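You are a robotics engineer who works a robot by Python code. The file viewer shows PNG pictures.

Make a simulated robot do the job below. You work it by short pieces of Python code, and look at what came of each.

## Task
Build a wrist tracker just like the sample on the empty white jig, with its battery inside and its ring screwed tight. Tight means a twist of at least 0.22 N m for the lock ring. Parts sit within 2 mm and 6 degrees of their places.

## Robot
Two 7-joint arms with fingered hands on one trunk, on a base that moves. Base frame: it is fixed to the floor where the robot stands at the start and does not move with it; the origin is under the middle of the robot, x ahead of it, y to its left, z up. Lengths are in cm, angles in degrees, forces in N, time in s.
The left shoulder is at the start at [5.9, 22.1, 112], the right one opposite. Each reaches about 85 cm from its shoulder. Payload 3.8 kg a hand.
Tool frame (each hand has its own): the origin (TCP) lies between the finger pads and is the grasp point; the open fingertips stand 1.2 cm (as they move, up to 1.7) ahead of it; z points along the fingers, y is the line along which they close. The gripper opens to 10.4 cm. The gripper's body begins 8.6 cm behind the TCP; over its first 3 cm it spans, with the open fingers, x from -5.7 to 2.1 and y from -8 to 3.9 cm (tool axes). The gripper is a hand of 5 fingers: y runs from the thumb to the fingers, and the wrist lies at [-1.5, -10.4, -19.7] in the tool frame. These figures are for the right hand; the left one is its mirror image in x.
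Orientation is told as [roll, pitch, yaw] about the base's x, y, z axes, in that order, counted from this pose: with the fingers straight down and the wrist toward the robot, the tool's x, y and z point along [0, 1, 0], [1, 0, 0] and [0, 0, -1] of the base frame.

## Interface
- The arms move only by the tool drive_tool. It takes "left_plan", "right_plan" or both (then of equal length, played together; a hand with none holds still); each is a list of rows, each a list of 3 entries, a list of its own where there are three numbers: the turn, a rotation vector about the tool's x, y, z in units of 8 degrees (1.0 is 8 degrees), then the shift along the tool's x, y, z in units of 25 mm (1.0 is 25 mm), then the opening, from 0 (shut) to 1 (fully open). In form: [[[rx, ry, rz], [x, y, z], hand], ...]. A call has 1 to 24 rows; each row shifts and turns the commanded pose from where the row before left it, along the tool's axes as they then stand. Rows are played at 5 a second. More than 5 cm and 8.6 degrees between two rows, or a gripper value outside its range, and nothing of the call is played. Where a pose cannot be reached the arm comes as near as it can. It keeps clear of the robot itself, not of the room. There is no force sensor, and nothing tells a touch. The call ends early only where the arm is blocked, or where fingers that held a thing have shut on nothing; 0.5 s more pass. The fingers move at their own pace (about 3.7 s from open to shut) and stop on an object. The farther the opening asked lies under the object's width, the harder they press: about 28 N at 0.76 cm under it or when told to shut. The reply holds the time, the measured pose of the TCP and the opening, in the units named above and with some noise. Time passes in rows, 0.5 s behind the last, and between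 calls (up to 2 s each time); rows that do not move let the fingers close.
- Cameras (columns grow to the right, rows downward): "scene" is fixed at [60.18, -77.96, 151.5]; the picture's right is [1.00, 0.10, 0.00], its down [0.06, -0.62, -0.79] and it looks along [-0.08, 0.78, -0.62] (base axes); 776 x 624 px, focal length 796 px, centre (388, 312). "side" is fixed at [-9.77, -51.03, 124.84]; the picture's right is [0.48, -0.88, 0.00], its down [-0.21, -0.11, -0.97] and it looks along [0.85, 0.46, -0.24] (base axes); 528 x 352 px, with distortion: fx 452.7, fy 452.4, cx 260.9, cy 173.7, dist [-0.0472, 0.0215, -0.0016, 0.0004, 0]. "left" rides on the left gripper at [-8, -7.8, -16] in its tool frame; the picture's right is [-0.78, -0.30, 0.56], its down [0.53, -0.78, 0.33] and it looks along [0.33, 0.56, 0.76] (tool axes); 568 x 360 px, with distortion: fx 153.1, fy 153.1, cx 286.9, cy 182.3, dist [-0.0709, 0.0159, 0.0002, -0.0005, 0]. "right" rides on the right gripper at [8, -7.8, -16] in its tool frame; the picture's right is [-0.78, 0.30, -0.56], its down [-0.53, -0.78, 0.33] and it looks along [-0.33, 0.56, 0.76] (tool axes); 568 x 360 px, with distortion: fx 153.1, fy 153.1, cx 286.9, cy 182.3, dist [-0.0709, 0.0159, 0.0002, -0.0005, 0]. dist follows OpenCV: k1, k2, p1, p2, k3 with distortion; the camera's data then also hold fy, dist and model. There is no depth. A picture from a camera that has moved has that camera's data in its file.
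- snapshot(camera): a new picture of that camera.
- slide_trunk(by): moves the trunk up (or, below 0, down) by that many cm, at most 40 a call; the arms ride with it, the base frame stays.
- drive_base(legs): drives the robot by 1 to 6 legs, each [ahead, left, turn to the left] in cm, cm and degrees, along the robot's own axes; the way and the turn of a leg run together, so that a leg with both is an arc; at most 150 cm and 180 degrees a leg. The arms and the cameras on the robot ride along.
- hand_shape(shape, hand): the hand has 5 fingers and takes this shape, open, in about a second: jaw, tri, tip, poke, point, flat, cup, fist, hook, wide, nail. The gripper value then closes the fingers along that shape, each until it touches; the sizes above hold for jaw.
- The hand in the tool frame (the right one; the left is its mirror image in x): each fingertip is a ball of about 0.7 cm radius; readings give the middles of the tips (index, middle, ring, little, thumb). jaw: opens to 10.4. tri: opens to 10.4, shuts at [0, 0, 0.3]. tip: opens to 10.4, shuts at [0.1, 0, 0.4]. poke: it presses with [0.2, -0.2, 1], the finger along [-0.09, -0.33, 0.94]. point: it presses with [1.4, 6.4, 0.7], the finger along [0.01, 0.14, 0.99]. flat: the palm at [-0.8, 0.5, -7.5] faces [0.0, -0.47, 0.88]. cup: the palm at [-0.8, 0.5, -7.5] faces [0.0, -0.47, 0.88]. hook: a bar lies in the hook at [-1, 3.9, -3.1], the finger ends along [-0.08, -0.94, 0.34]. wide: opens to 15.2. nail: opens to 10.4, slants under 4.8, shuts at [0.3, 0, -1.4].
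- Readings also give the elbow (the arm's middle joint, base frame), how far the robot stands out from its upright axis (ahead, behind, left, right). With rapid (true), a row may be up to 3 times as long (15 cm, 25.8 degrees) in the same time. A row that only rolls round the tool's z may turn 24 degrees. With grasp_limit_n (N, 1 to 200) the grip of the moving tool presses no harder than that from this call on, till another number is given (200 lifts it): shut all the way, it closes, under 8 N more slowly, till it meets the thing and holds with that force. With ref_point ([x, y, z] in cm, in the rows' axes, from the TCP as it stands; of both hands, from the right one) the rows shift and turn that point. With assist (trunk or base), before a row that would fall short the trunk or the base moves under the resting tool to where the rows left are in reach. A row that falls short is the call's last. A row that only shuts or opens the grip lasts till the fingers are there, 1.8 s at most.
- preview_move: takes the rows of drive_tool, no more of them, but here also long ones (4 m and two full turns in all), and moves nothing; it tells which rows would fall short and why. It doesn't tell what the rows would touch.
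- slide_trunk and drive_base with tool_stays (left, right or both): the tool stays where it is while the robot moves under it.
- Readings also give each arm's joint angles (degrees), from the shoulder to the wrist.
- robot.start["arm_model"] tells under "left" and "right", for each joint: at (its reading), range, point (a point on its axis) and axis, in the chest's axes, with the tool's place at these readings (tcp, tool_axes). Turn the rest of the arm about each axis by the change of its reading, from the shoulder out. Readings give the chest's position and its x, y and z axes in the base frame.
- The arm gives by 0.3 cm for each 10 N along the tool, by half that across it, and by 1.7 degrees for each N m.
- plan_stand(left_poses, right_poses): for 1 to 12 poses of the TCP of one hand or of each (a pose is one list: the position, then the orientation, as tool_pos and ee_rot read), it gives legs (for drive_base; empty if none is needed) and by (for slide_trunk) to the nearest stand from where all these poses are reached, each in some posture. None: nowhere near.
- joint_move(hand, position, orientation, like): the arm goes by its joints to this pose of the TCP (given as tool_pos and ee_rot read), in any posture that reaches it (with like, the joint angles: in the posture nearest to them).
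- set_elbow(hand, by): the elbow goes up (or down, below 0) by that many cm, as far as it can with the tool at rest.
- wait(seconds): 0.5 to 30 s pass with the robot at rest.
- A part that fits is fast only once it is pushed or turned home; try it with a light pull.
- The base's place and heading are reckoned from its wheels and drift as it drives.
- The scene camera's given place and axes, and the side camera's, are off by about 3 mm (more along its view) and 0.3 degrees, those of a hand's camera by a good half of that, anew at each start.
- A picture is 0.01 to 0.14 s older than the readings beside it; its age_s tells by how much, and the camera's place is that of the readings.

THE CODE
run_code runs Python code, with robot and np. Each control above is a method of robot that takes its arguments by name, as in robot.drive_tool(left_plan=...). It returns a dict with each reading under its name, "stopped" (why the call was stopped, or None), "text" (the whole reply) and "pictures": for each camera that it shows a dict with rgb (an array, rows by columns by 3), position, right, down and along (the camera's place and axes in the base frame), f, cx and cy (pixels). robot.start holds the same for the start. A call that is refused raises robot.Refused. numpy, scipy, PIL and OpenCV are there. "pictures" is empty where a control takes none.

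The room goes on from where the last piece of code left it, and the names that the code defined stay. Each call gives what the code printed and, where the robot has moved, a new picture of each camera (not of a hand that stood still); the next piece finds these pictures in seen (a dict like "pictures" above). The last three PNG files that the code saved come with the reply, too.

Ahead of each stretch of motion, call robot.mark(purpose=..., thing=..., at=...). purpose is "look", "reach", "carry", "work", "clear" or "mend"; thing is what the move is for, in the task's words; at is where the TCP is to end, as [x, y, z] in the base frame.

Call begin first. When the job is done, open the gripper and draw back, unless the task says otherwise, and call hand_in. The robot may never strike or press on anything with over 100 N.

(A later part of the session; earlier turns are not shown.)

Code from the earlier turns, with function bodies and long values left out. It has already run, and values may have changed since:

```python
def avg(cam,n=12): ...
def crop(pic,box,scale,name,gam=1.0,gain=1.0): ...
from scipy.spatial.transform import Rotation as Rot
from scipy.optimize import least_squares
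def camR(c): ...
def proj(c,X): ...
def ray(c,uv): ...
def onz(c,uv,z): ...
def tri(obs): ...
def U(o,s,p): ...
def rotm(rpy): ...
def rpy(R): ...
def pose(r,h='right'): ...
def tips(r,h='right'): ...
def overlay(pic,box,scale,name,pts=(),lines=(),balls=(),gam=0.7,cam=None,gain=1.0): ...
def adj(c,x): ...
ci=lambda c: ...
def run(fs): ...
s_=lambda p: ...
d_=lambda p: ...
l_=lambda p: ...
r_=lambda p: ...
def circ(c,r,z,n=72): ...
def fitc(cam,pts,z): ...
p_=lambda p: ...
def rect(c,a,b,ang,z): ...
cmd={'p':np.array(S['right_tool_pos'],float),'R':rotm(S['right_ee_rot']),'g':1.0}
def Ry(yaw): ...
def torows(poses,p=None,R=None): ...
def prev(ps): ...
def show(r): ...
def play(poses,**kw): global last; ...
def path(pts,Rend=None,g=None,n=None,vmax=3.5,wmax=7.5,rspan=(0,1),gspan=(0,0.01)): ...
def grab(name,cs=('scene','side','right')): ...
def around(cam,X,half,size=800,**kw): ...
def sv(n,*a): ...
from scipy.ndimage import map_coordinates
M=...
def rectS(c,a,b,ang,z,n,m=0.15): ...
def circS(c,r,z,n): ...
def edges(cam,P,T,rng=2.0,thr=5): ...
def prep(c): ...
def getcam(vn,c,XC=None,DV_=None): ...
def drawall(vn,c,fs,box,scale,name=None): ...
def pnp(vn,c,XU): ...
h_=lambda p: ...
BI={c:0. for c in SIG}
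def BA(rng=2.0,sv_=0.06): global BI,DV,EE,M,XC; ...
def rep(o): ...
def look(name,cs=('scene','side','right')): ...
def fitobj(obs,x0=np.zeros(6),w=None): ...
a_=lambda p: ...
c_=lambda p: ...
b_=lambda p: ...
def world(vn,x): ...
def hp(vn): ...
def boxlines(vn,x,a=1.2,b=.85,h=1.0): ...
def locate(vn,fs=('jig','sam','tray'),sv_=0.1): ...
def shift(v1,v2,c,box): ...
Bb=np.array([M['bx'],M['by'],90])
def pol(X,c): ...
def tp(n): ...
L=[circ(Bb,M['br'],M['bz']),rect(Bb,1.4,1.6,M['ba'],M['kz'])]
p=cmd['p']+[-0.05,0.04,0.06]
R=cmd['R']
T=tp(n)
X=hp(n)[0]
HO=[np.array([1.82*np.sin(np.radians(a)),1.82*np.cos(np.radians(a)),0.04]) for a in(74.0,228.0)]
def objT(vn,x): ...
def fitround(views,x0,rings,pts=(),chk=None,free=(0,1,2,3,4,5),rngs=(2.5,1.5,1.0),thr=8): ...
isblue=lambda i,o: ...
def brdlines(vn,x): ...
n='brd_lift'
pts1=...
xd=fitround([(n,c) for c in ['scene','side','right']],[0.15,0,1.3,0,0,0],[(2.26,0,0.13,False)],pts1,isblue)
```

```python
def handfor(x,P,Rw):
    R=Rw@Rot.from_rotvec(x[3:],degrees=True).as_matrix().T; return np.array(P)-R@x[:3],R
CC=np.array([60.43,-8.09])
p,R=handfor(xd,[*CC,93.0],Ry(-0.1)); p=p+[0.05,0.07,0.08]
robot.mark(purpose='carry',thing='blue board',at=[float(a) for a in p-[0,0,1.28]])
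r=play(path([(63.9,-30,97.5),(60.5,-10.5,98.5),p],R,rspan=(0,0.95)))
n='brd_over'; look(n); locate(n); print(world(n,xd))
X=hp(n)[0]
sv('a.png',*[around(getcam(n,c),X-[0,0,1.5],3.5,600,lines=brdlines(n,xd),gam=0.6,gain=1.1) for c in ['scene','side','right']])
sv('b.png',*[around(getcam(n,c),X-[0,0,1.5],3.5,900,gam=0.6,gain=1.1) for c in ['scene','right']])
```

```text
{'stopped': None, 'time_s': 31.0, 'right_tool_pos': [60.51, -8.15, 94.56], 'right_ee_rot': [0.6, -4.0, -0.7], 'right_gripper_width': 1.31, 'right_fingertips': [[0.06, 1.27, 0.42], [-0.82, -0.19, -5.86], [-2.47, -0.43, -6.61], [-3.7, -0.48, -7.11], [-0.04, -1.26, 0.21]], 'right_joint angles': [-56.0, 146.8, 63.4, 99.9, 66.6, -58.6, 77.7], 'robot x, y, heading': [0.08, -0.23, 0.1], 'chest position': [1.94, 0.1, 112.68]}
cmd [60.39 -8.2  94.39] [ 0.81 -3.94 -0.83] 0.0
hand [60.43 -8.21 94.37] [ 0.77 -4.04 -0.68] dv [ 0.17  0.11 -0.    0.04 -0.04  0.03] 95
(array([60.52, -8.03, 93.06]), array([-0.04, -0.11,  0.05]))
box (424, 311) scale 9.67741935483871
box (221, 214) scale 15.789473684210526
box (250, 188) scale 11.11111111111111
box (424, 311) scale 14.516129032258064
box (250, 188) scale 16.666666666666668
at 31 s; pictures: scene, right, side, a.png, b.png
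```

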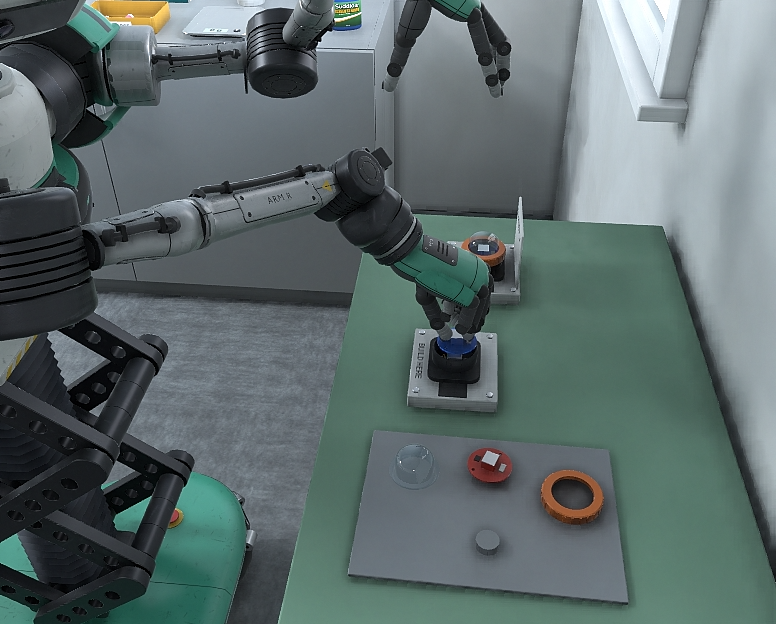

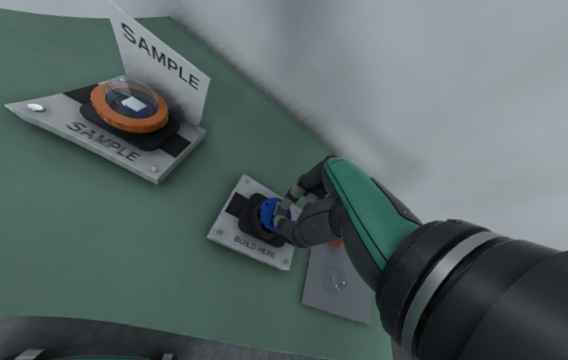

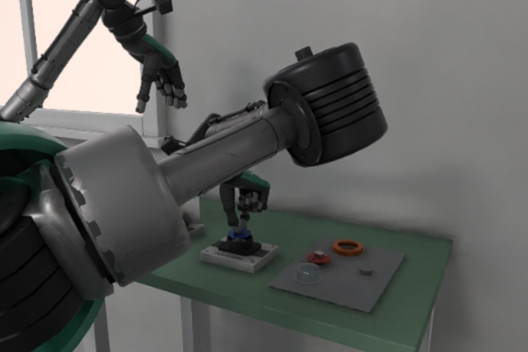

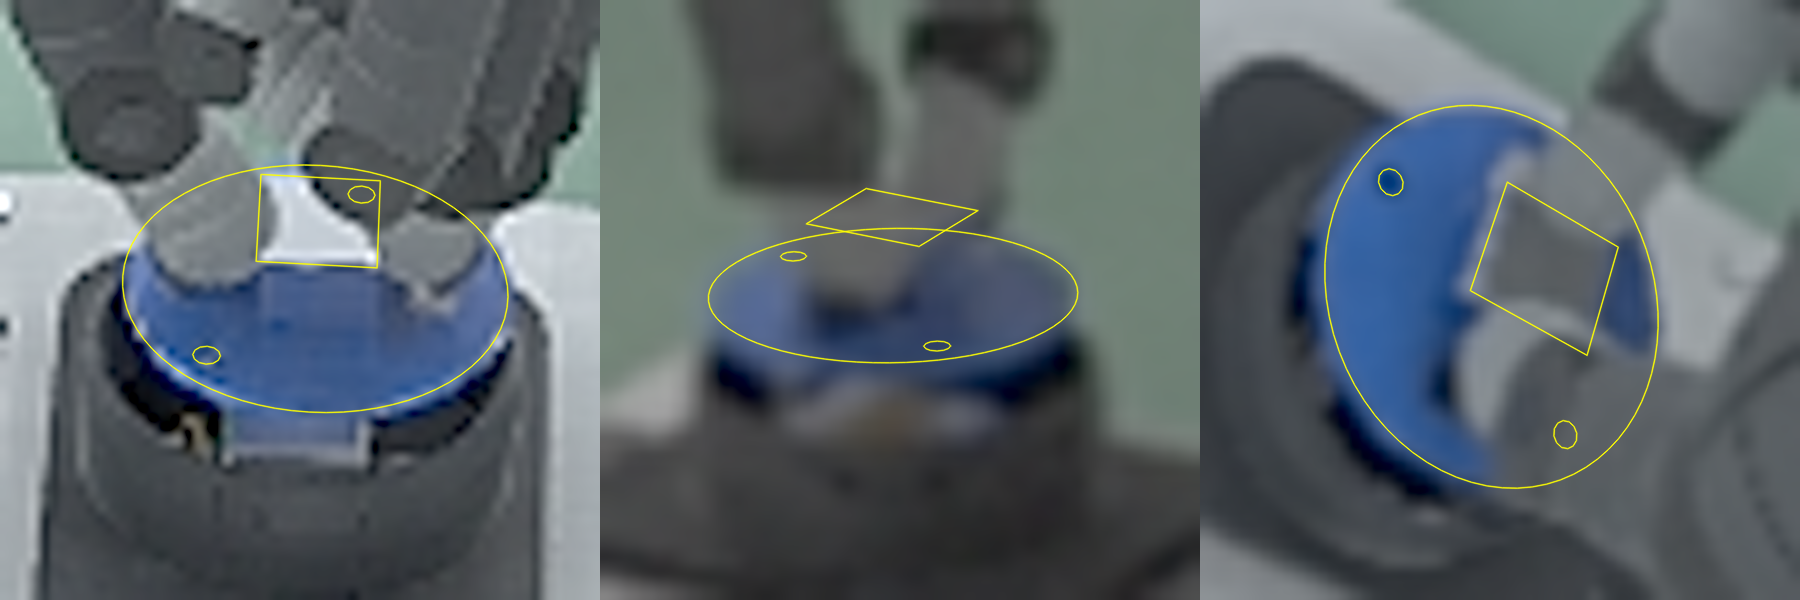

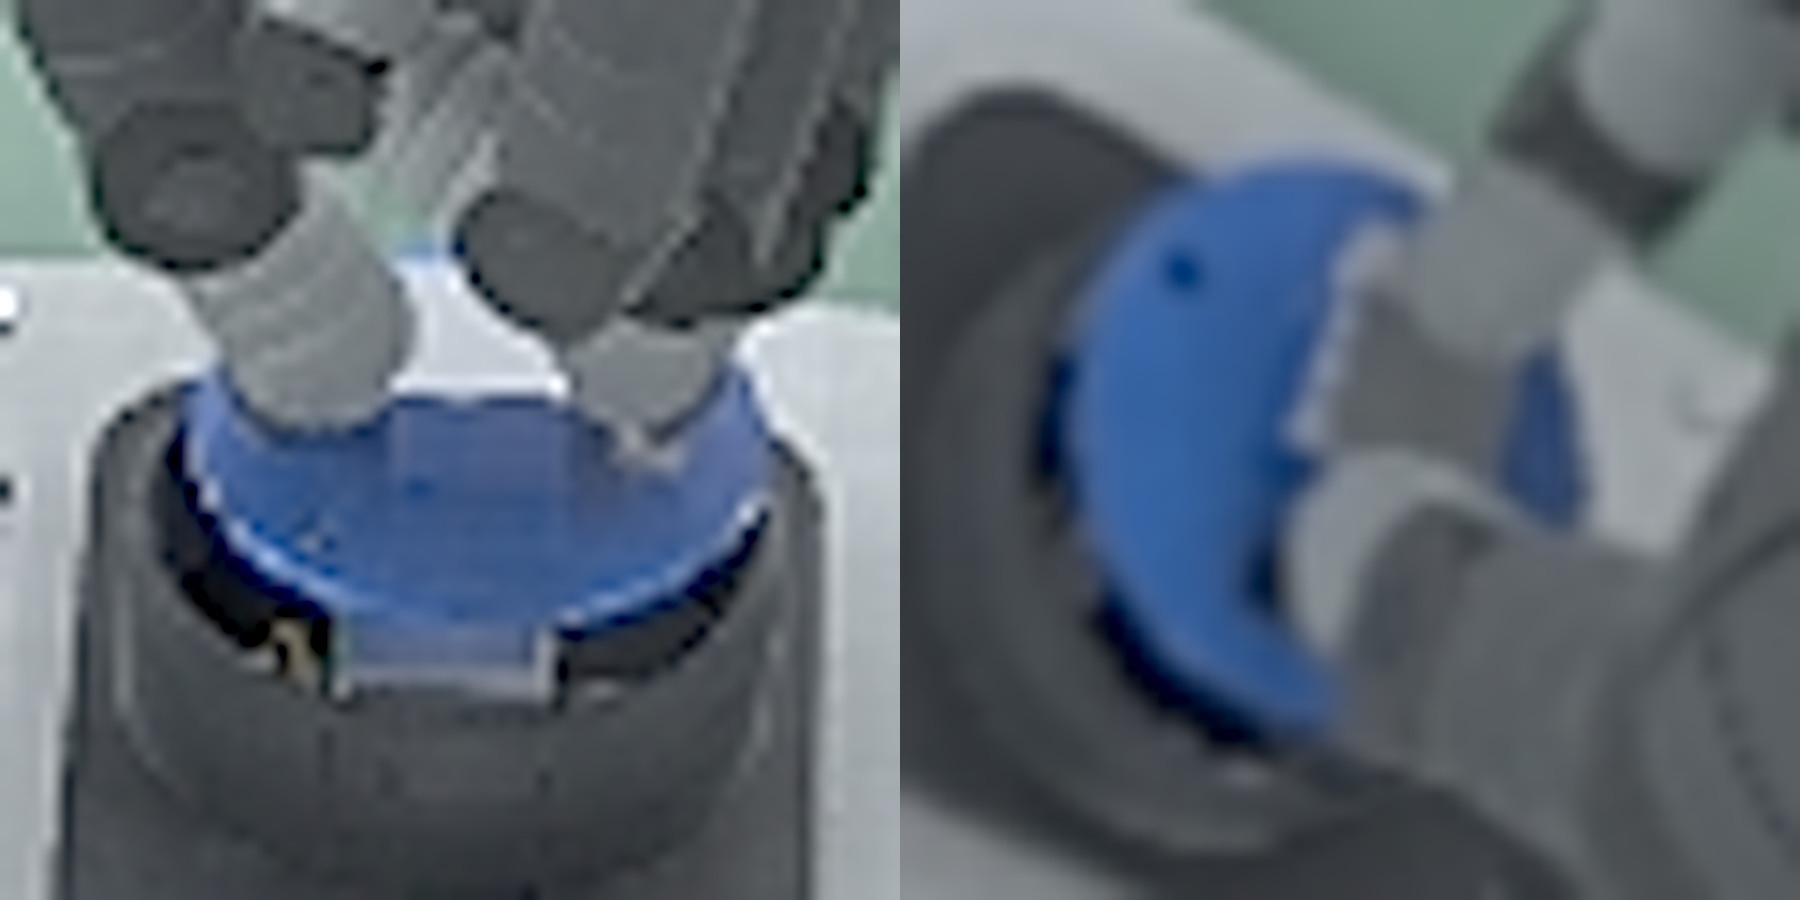

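```python
n='brd_over'
pts2=[(n,'scene',HO[1],U((424,311),14.516,(313,535))),(n,'right',HO[0],U((250,188),16.667,(281,270))),(n,'scene',(-0.8,0.7,-1),U((424,311),14.516,(567,398))),(n,'scene',(-0.8,-0.7,-1),U((424,311),14.516,(389,392)))]
xd2=fitround([(n,c) for c in ['scene','side','right']],xd,[(2.26,0,0.13,False)],pts2,lambda i,o:(i[2]-i[0])>25 and (o[2]-o[0])<25)
Pw,Aw=world(n,xd2); print(Pw,Aw)
xd3=fitround([(m,c) for m in['brd_lift',n] for c in ['scene','side','right']],xd,[(2.26,0,0.13,False)],pts1+pts2,lambda i,o:(i[2]-i[0])>20 and (o[2]-o[0])<25)
print(world(n,xd3))
```

```text
[ 0.17  0.04  1.4   2.79 -2.22  0.15] ([('brd_over', 'scene', 34, 0.11), ('brd_over', 'side', 32, 0.15), ('brd_over', 'right', 40, 0.2)], array([-0.03,  0.33, -0.1 , -0.06, -0.02,  0.34, -0.25,  0.14]))
[60.57 -8.02 92.98] [-1.43 -1.26 -0.84]
[ 0.16  0.02  1.36  3.69 -1.36 -0.52] ([('brd_lift', 'scene', 37, 0.25), ('brd_lift', 'side', 42, 0.19), ('brd_lift', 'right', 42, 0.25), ('brd_over', 'scene', 36, 0.13), ('brd_over', 'side', 45, 0.16), ('brd_over', 'right', 39, 0.2)], array([ 0.18, -0.2 ,  0.09,  0.15, -0.27,  0.55, -0.22,  0.24,  0.31, -0.34, -0.11,  0.23,  0.04,  0.16, -0.01,  0.34, -0.24,  0.08]))
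(array([60.55, -8.03, 93.03]), array([-0.61, -0.35, -0.15]))
at 31 s; pictures: none, as the robot has not moved
```

```python
def objmove(x,dP,dA=(0,0,0)):
    D=Rot.from_euler('xyz',dA,degrees=True).as_matrix(); P=cmd['p']+cmd['R']@x[:3]+np.array(dP); R=D@cmd['R']; return P-R@x[:3],R
p,R=objmove(xd2,(-0.15,-0.05,-0.48),(0.8,0.6,0))
r=play(path([p],R,n=3))
n='brd_2'; look(n); locate(n); print(world(n,xd2))
chkb=lambda i,o:(i[2]-i[0])>25 and (o[2]-o[0])<25
x=fitround([(n,c) for c in ['scene','side','right']],xd2,[(2.26,0,0.13,False)],[],chkb,free=(0,1,2)); print(world(n,x))
X=hp(n)[0]
sv('a.png',*[around(getcam(n,c),X-[0,0,1.5],3.5,600,lines=brdlines(n,x)+[circ(CC-[.02,0],2.37,92.15)],gam=0.6,gain=1.1) for c in ['scene','side','right']])
sv('b.png',*[around(getcam(n,c),X-[0,0,1.5],3.5,900,gam=0.6,gain=1.1) for c in ['scene','right']])
```

```text
{'stopped': None, 'time_s': 31.9, 'right_tool_pos': [60.34, -8.45, 93.98], 'right_ee_rot': [1.4, -3.5, -0.7], 'right_gripper_width': 1.31, 'right_fingertips': [[0.06, 1.27, 0.42], [-0.82, -0.19, -5.86], [-2.47, -0.43, -6.61], [-3.7, -0.48, -7.11], [-0.04, -1.26, 0.21]], 'right_joint angles': [-56.4, 146.2, 63.3, 100.2, 66.9, -57.9, 77.8], 'robot x, y, heading': [0.08, -0.23, 0.1], 'chest position': [1.97, 0.1, 112.67]}
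cmd [60.26 -8.27 93.91] [ 1.6  -3.33 -0.89] 0.0
hand [60.22 -8.33 93.84] [ 1.51 -3.33 -0.76] dv [ 0.01  0.14  0.09  0.04 -0.01 -0.07] 94
(array([60.34, -8.12, 92.45]), array([-0.7 , -0.55, -0.89]))
[ 0.17  0.03  1.38  2.79 -2.22  0.15] ([('brd_2', 'scene', 35, 0.14), ('brd_2', 'side', 33, 0.23), ('brd_2', 'right', 32, 0.09)], array([], dtype=float64))
(array([60.33, -8.12, 92.46]), array([-0.7 , -0.55, -0.89]))
box (422, 315) scale 9.67741935483871
box (221, 217) scale 15.789473684210526
box (250, 188) scale 11.11111111111111
box (422, 315) scale 14.516129032258064
box (250, 188) scale 16.666666666666668
at 32 s; pictures: scene, right, side, a.png, b.png
```

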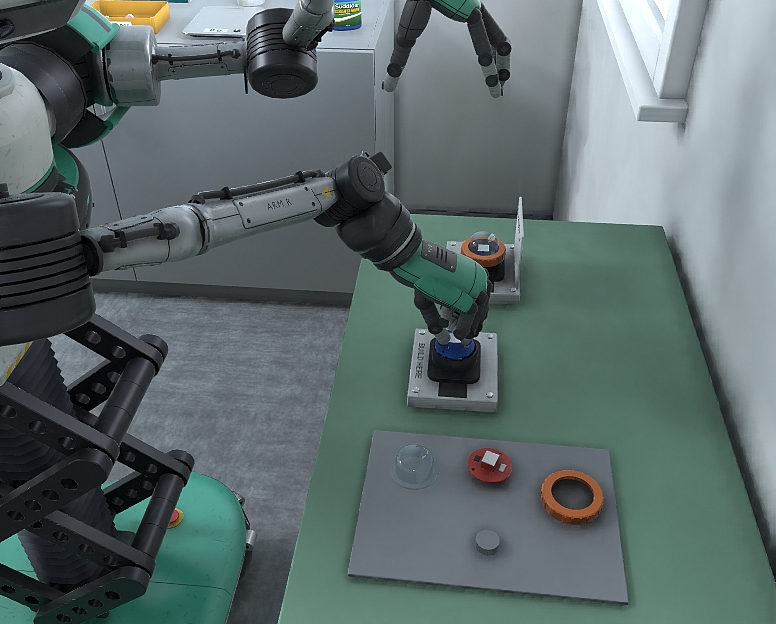

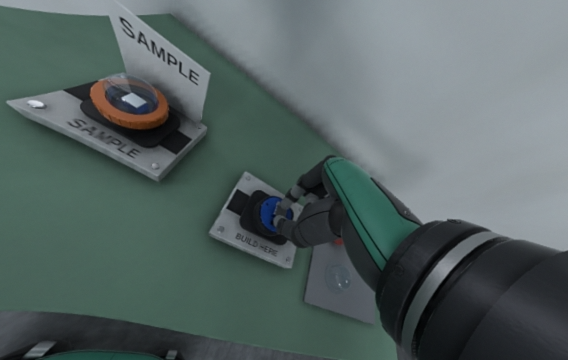

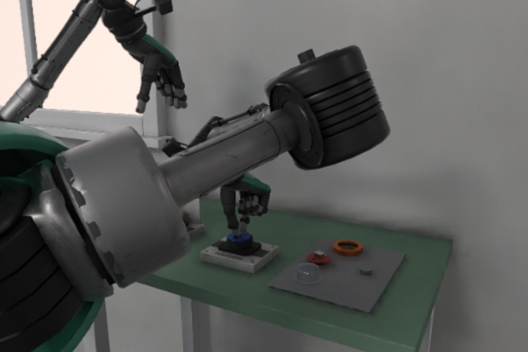

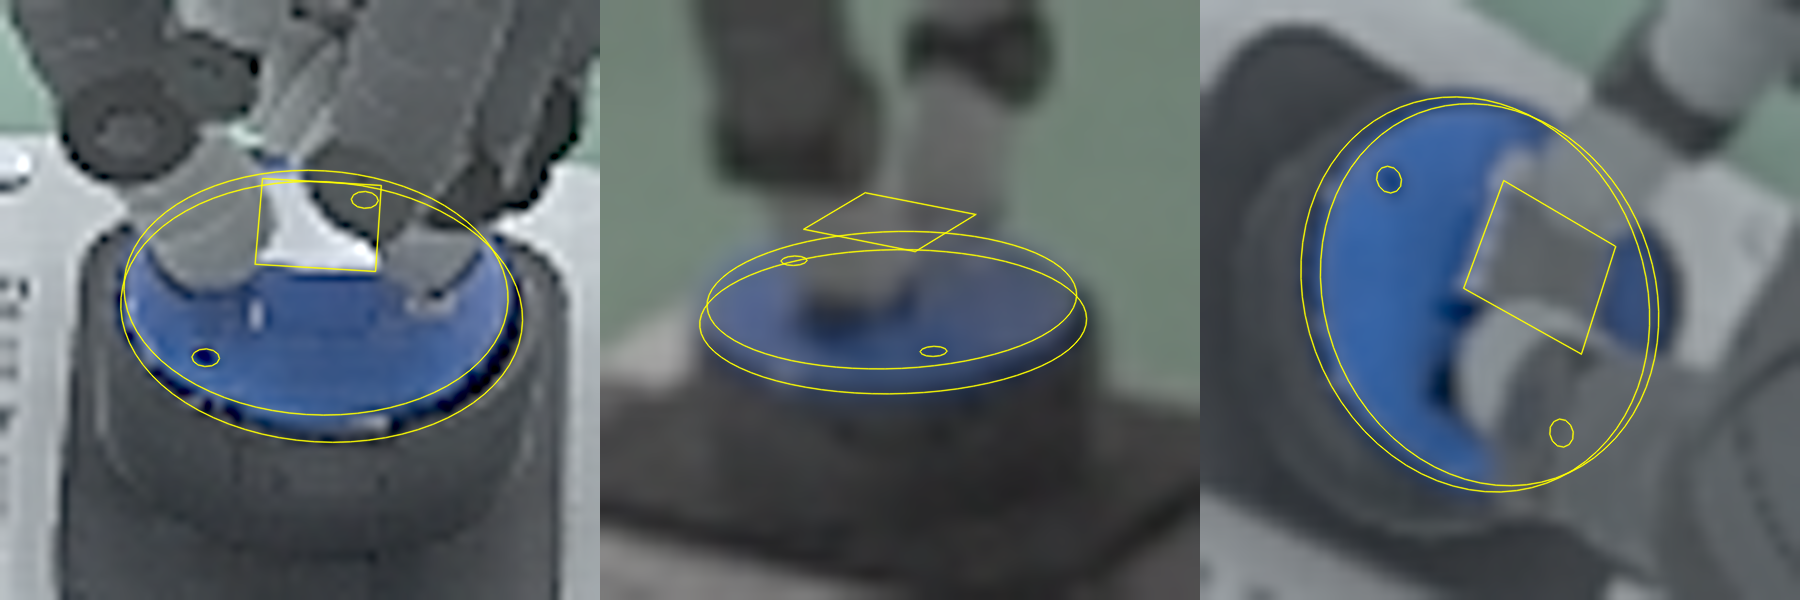

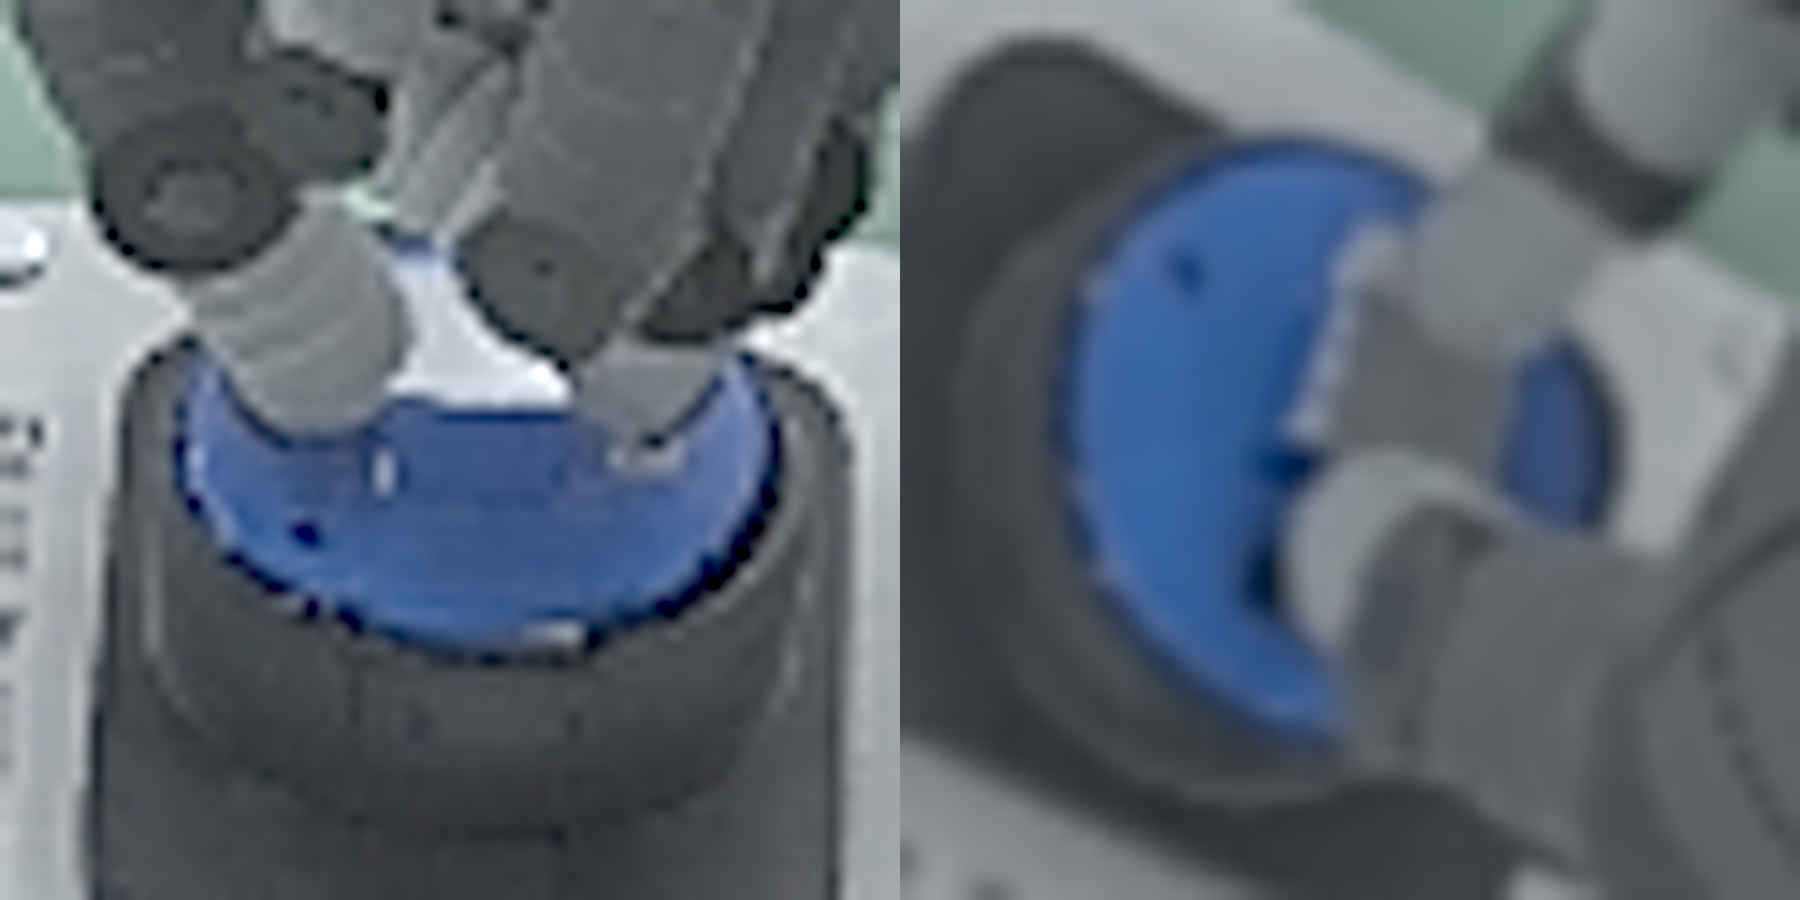

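```python
p0=cmd['p'].copy(); R=cmd['R']
r=play([(p0+[0.08,0.03,-0.05],R,0),(p0+[0.08,0.03,-0.2],R,0),(p0+[0.08,0.03,-0.35],R,0),(p0+[0.08,0.03,-0.48],R,0)])
def chkboard(n):
    look(n); locate(n); print(world(n,xd2))
    x=fitround([(n,c) for c in ['scene','right']],xd2,[(2.26,0,0.13,False)],[],chkb); print(world(n,x))
    X=np.array([*CC,92.3])
    sv('a.png',*[around(getcam(n,c),X,3.5,600,lines=brdlines(n,xd2),gam=0.6,gain=1.1) for c in ['scene','side','right']])
    sv('b.png',*[around(getcam(n,c),X,3.5,900,gam=0.6,gain=1.1) for c in ['scene','right']])
chkboard('brd_3')
```

```text
{'stopped': None, 'time_s': 32.9, 'right_tool_pos': [60.45, -8.44, 93.56], 'right_ee_rot': [1.4, -3.4, -0.8], 'right_gripper_width': 1.32, 'right_fingertips': [[0.06, 1.27, 0.42], [-0.82, -0.19, -5.86], [-2.47, -0.43, -6.61], [-3.7, -0.48, -7.11], [-0.04, -1.26, 0.21]], 'right_joint angles': [-56.8, 146.5, 62.9, 99.9, 66.3, -57.4, 78.2], 'robot x, y, heading': [0.08, -0.23, 0.1], 'chest position': [1.95, 0.08, 112.68]}
cmd [60.34 -8.24 93.43] [ 1.6  -3.33 -0.89] 0
hand [60.32 -8.33 93.38] [ 1.52 -3.45 -0.78] dv [ 0.02  0.06  0.06  0.01 -0.02 -0.01] 94
(array([60.45, -8.13, 91.99]), array([-0.69, -0.67, -0.91]))
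[ 0.13  0.05  1.24  2.49 -4.59  0.03] ([('brd_3', 'scene', 37, 0.17), ('brd_3', 'right', 26, 0.21)], array([], dtype=float64))
(array([60.44, -8.17, 92.15]), array([-3.06, -0.97, -0.85]))
box (424, 314) scale 9.67741935483871
box (220, 217) scale 15.789473684210526
box (249, 185) scale 10.714285714285714
box (424, 314) scale 14.516129032258064
box (249, 185) scale 16.071428571428573
at 33 s; pictures: scene, right, side, a.png, b.png
```

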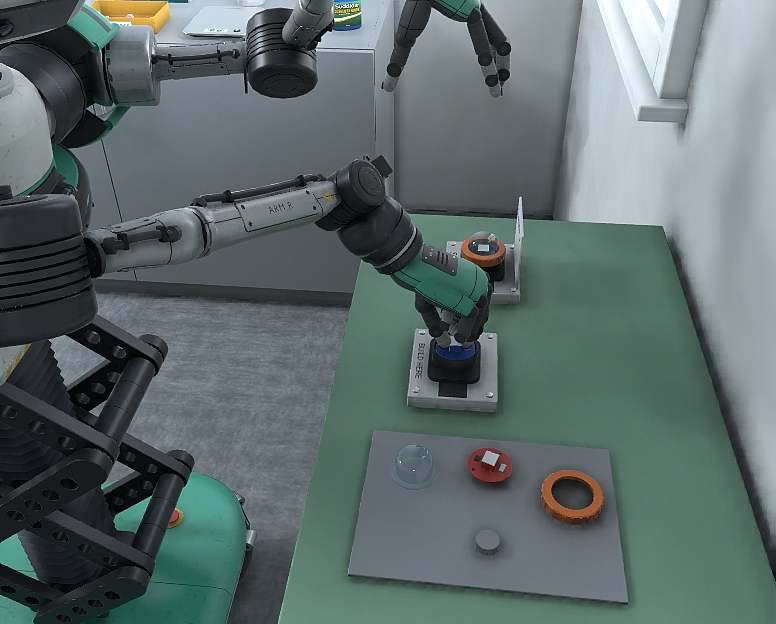

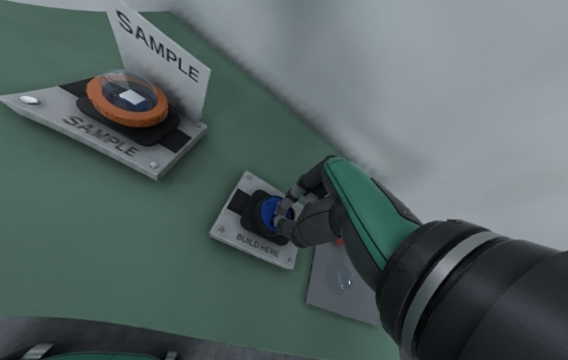

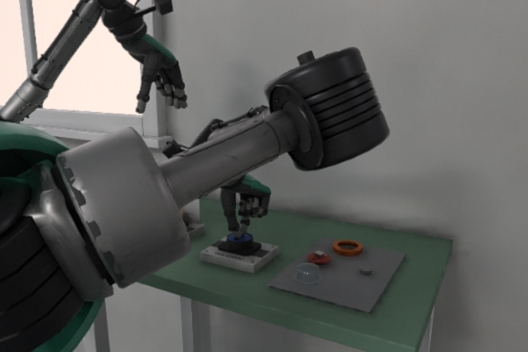

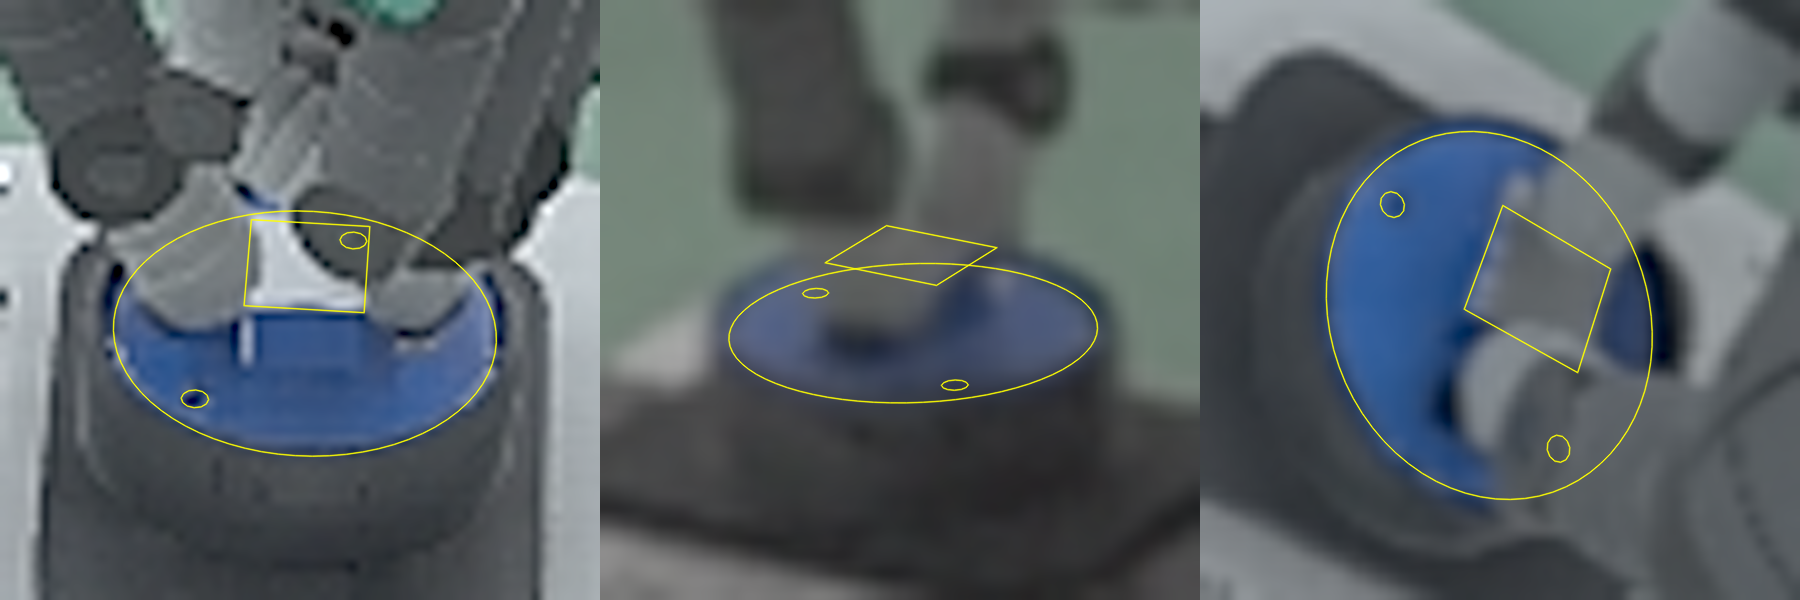

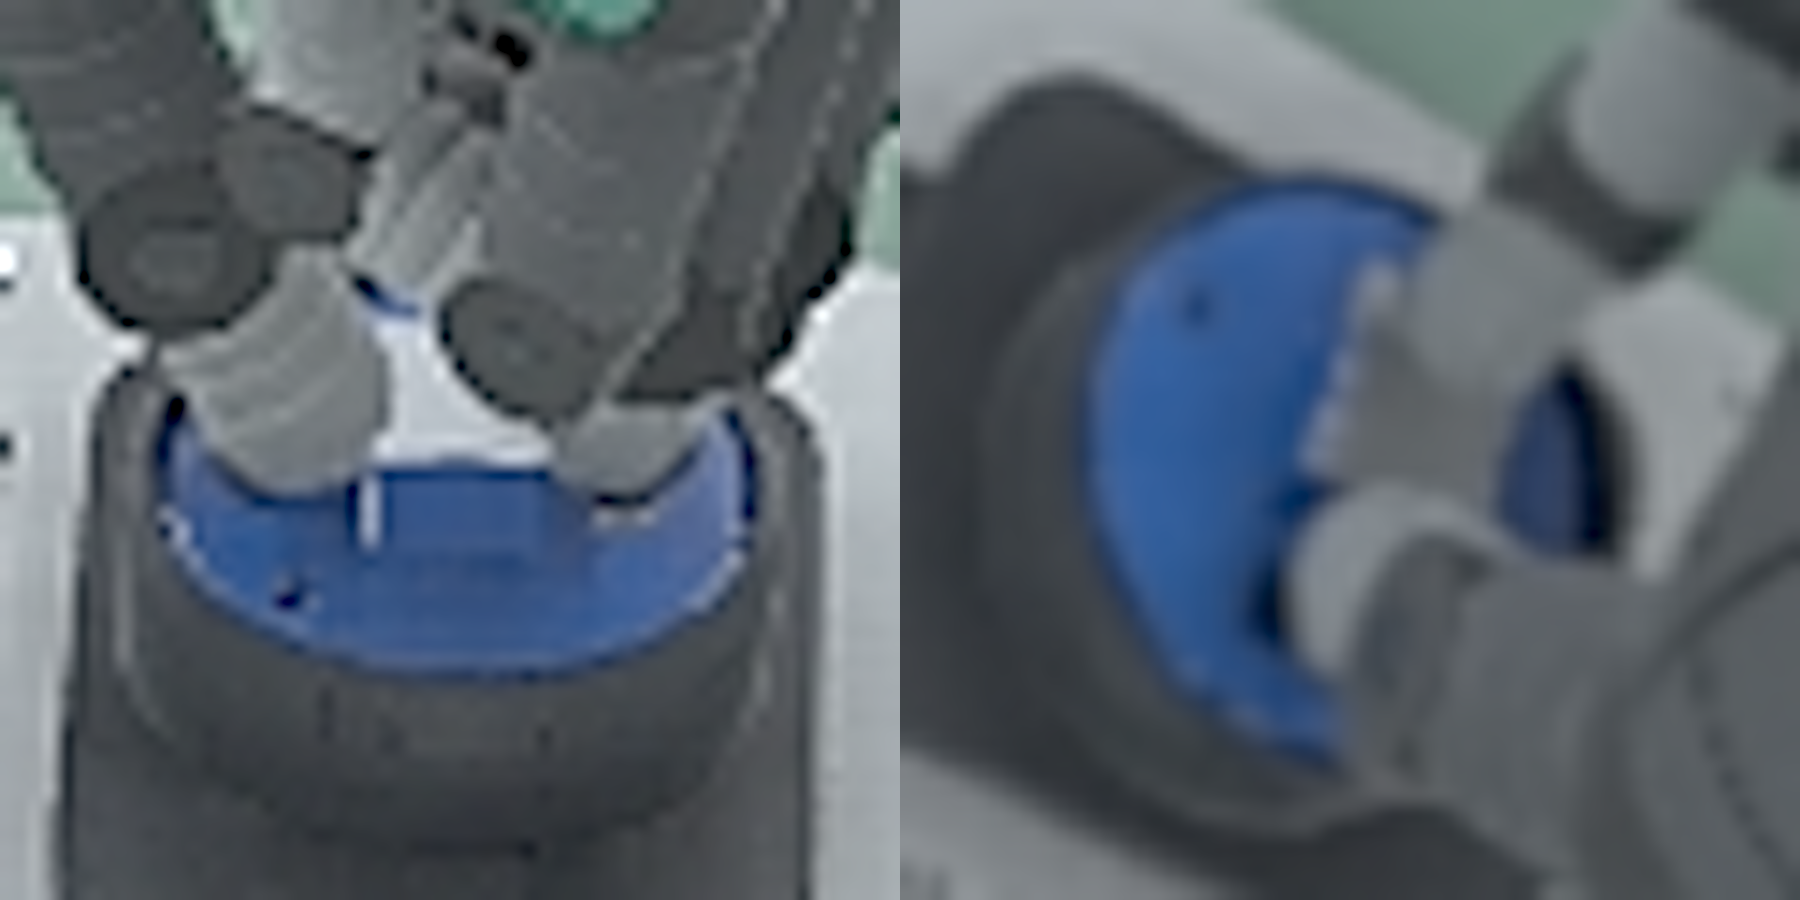

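```python
p0=cmd['p'].copy(); R=cmd['R']
robot.mark(purpose='work',thing='blue board',at=[float(a) for a in p0+[0,0,-0.45]])
r=play([(p0+[-0.02,0.02,-0.15],R,0),(p0+[-0.02,0.02,-0.3],R,0),(p0+[-0.02,0.02,-0.45],R,0)])
chkboard('brd_4')
print(shift('brd_2','brd_3','scene',(430,255,470,285)),shift('brd_3','brd_4','scene',(430,255,470,285)))
# the sample's block, ring and dome heights
Sb=np.array([M['sx'],M['sy'],92.7])
L=[rect(Sb,1.4,1.6,0,92.75),circ(Sb,2.05,92.65),circ(Sb,2.9,92.65)]
sv('c.png',around(getcam('start','scene'),Sb,3.5,600,lines=L),around(getcam('start','side'),Sb,3.5,600,lines=L),around(getcam('brd_over','right'),Sb,4,600,lines=L))
```

```text
{'stopped': None, 'time_s': 33.8, 'right_tool_pos': [60.39, -8.34, 93.26], 'right_ee_rot': [1.5, -3.3, -0.6], 'right_gripper_width': 1.31, 'right_fingertips': [[0.06, 1.27, 0.42], [-0.82, -0.19, -5.86], [-2.47, -0.43, -6.61], [-3.7, -0.48, -7.11], [-0.04, -1.26, 0.21]], 'right_joint angles': [-57.1, 146.6, 62.7, 99.9, 65.9, -57.1, 78.6], 'robot x, y, heading': [0.08, -0.23, 0.1], 'chest position': [1.89, 0.08, 112.68]}
cmd [60.32 -8.22 92.98] [ 1.6  -3.33 -0.89] 0
hand [60.27 -8.28 93.12] [ 1.49 -3.37 -0.74] dv [-0.02  0.05 -0.05 -0.01  0.   -0.06] 92
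(array([60.4 , -8.08, 91.73]), array([-0.72, -0.58, -0.88]))
[ 0.01  0.35  1.18 -5.94 -9.65  0.13] ([('brd_4', 'scene', 22, 0.15), ('brd_4', 'right', 18, 0.22)], array([], dtype=float64))
(array([60.69, -8.25, 91.97]), array([-8.19, -9.3 , -0.52]))
box (424, 314) scale 9.67741935483871
box (220, 217) scale 15.789473684210526
box (251, 184) scale 10.714285714285714
box (424, 314) scale 14.516129032258064
box (251, 184) scale 16.071428571428573
[0.74 3.7 ] [-0.66  2.21]
box (456, 221) scale 11.11111111111111
box (153, 197) scale 18.75
box (94, 64) scale 7.5
at 34 s; pictures: scene, right, side, a.png, b.png, c.png
```

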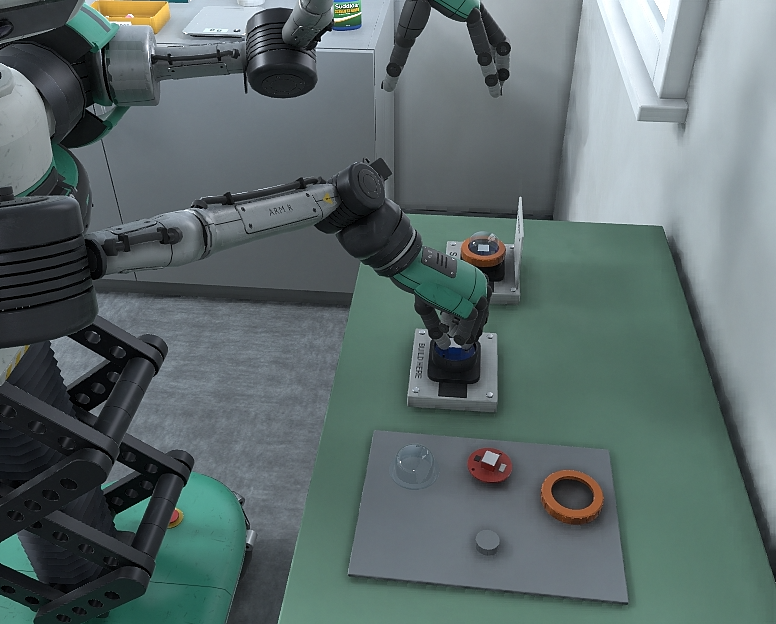

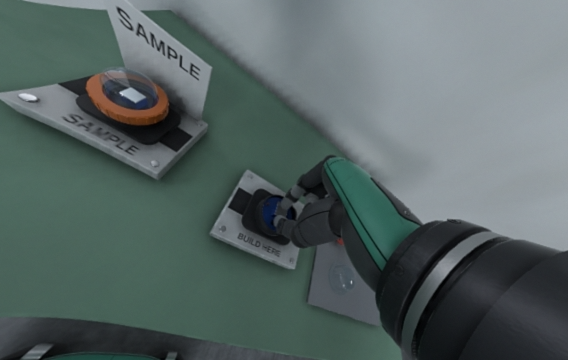

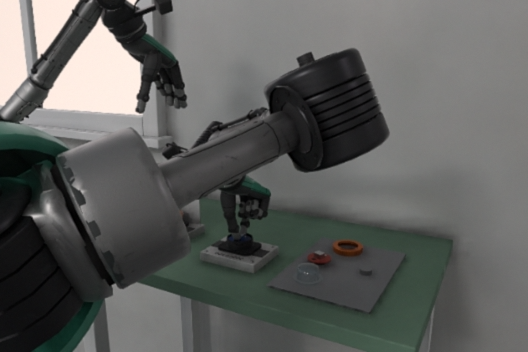

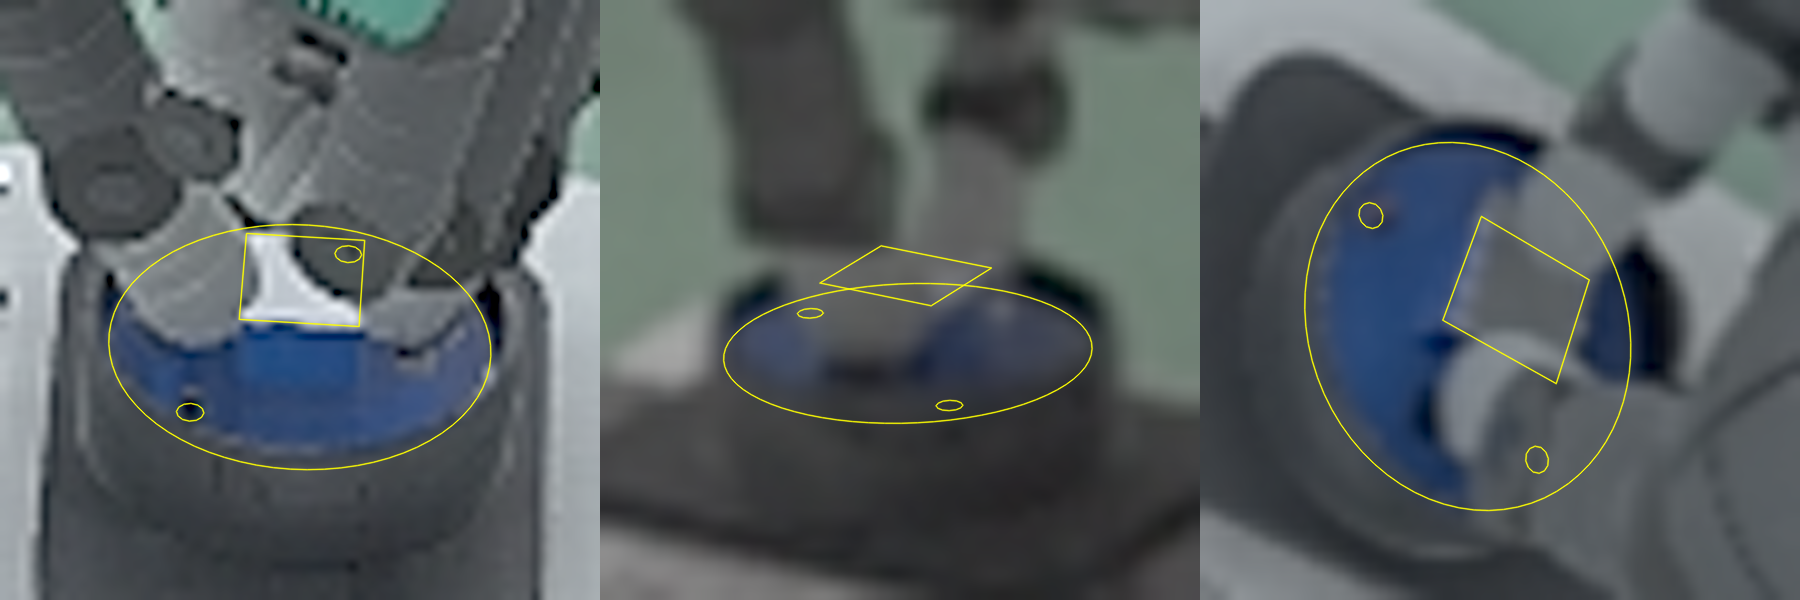

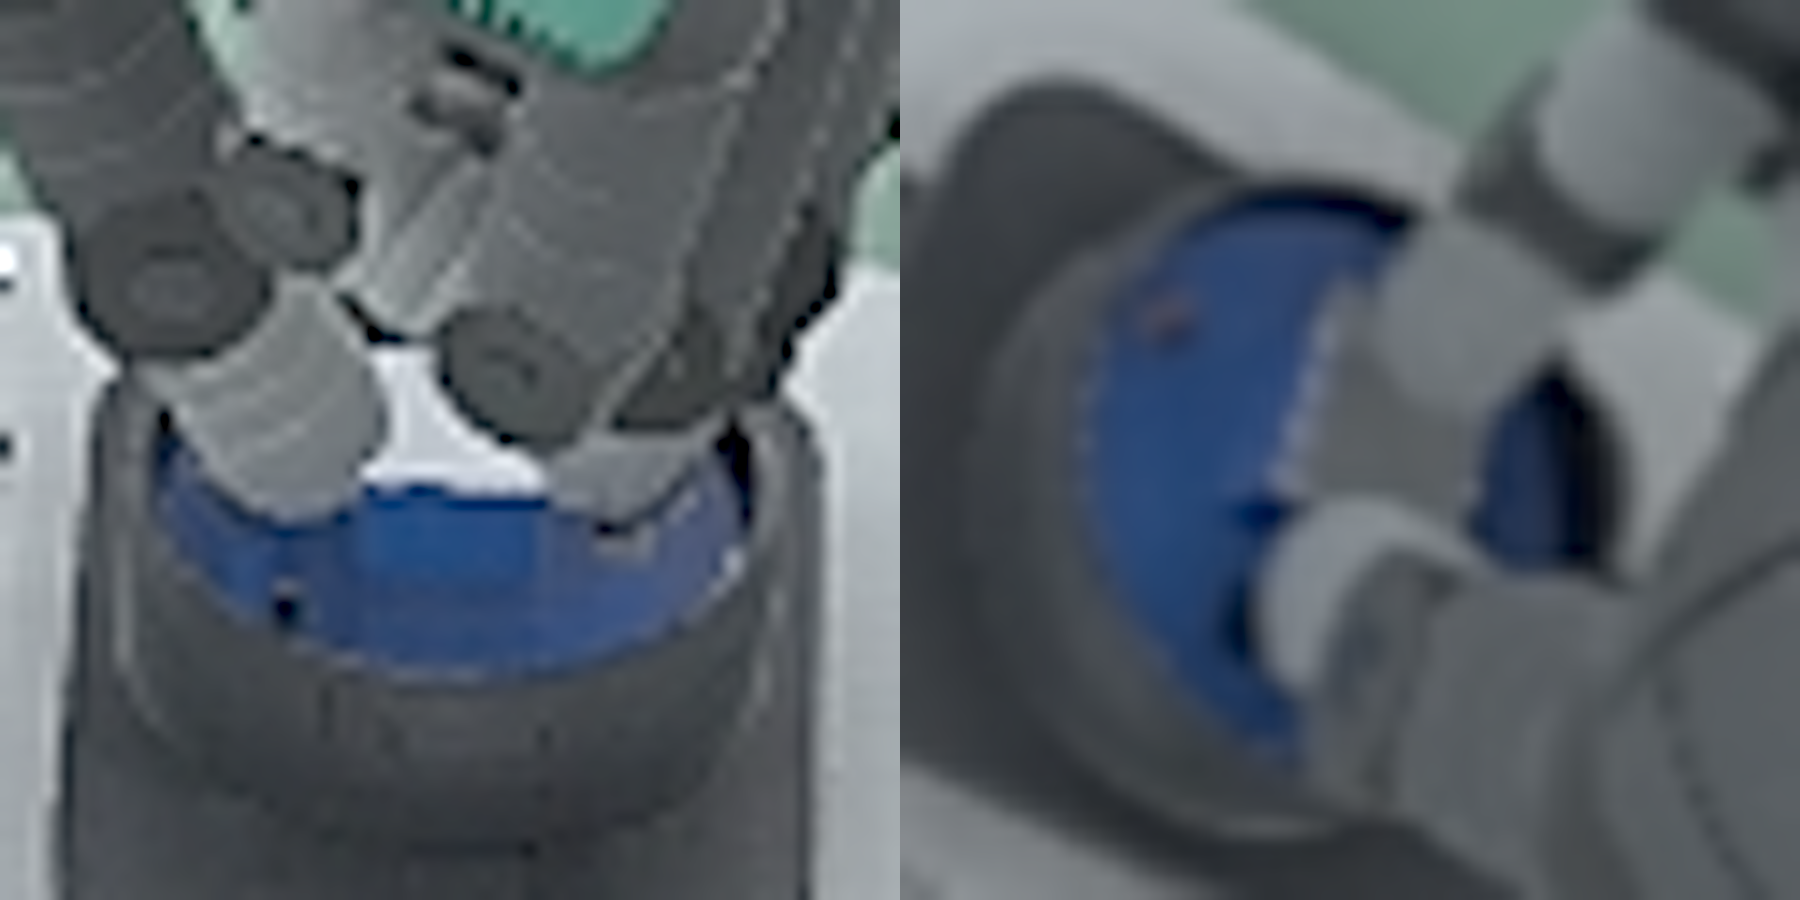

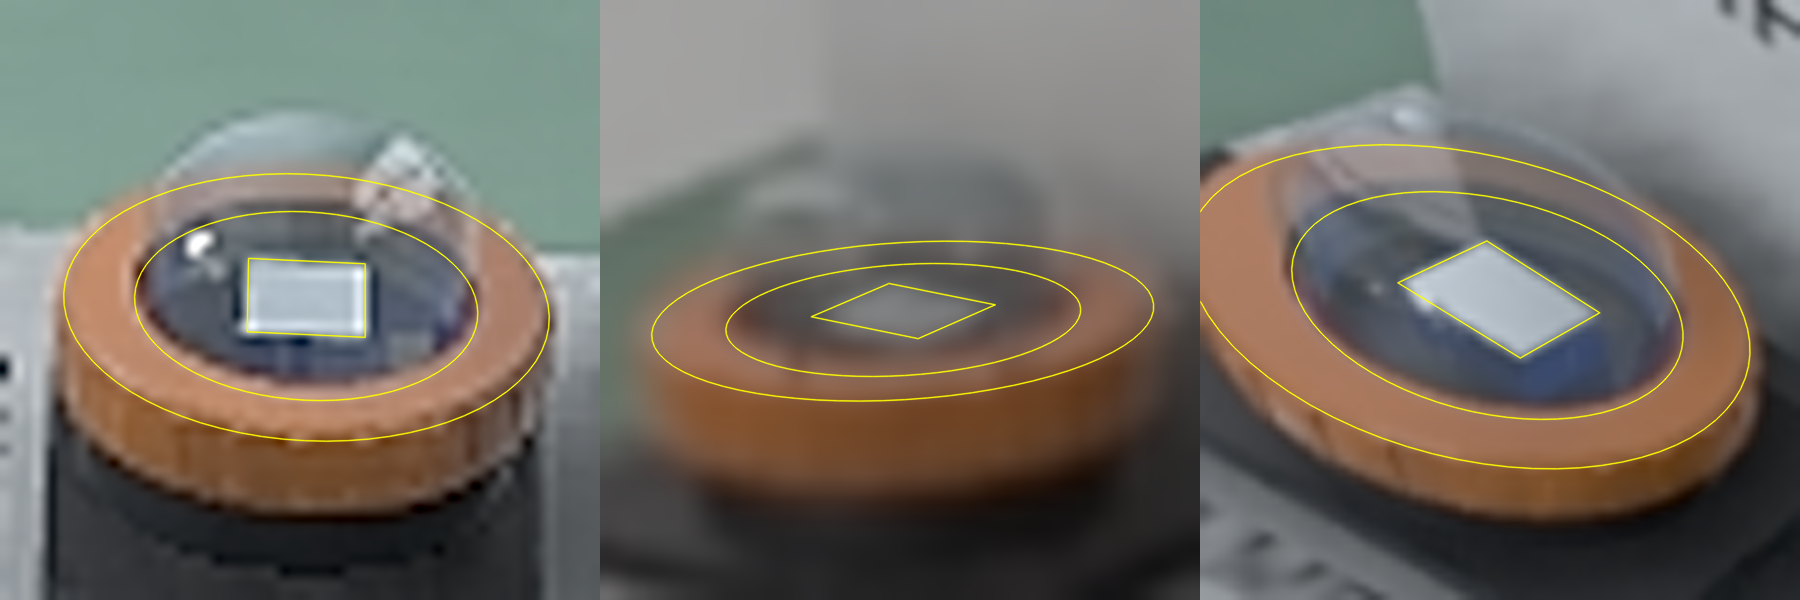

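```python
p0=cmd['p'].copy(); R=cmd['R']
robot.mark(purpose='work',thing='blue board',at=[float(a) for a in p0+[0,0,-0.3]])
r=play([(p0+[0,0,-0.15],R,0),(p0+[0,0,-0.3],R,0)])
n='brd_5'; look(n); locate(n); print(shift('brd_4','brd_5','scene',(430,255,470,285)))
robot.mark(purpose='work',thing='blue board',at=[float(a) for a in p0+[0,0,0.36]])
r=play([(p0+[0,0,0.0],R,0),(p0+[0,0,0.2],R,0),(p0+[0,0,0.36],R,0)])
n='brd_6'; look(n); locate(n); print(shift('brd_4','brd_6','scene',(430,255,470,285)))
X=np.array([*CC,92.3]); L=[rect((60.40,-8.09),1.4,1.6,-0.3,92.75)]
sv('a.png',*[around(getcam(n,'scene'),X,3,600,lines=L,gam=0.6,gain=1.1) for n in ['brd_4','brd_5','brd_6']])
sv('b.png',*[around(getcam(n,'right'),X,3,600,lines=L,gam=0.6,gain=1.1) for n in ['brd_4','brd_5','brd_6']])
```

```text
{'stopped': None, 'time_s': 34.3, 'right_tool_pos': [60.38, -8.33, 93.25], 'right_ee_rot': [1.4, -3.4, -0.7], 'right_gripper_width': 1.32, 'right_fingertips': [[0.06, 1.27, 0.42], [-0.82, -0.19, -5.86], [-2.47, -0.43, -6.61], [-3.7, -0.48, -7.11], [0.03, -1.22, 0.2]], 'right_joint angles': [-57.2, 146.6, 62.7, 99.9, 65.8, -57.0, 78.6], 'robot x, y, heading': [0.08, -0.23, 0.1], 'chest position': [2.0, 0.05, 112.63]}
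cmd [60.32 -8.22 92.68] [ 1.6  -3.33 -0.89] 0
hand [60.27 -8.28 93.07] [ 1.64 -3.45 -0.72] dv [-0.02  0.07 -0.01  0.03 -0.06 -0.02] 91
[-0.11  0.09]
{'stopped': None, 'time_s': 35.1, 'right_tool_pos': [60.45, -8.4, 93.24], 'right_ee_rot': [1.4, -3.3, -0.8], 'right_gripper_width': 1.25, 'right_fingertips': [[0.06, 1.27, 0.42], [-0.82, -0.19, -5.86], [-2.47, -0.43, -6.61], [-3.7, -0.48, -7.11], [0.03, -1.22, 0.2]], 'right_joint angles': [-56.8, 146.6, 62.7, 99.9, 66.3, -57.3, 78.4], 'robot x, y, heading': [0.08, -0.23, 0.1], 'chest position': [1.97, -0.04, 112.6]}
cmd [60.32 -8.22 93.34] [ 1.6  -3.33 -0.89] 0
hand [60.3  -8.25 93.24] [ 1.47 -3.3  -0.71] dv [ 0.06 -0.02 -0.1   0.04 -0.   -0.05] 94
[ 0.43 -1.15]
box (428, 318) scale 11.11111111111111
box (428, 318) scale 11.11111111111111
box (428, 318) scale 11.11111111111111
box (255, 188) scale 12.5
box (255, 188) scale 12.5
box (254, 189) scale 12.5
at 35 s; pictures: scene, side, a.png, b.png
```

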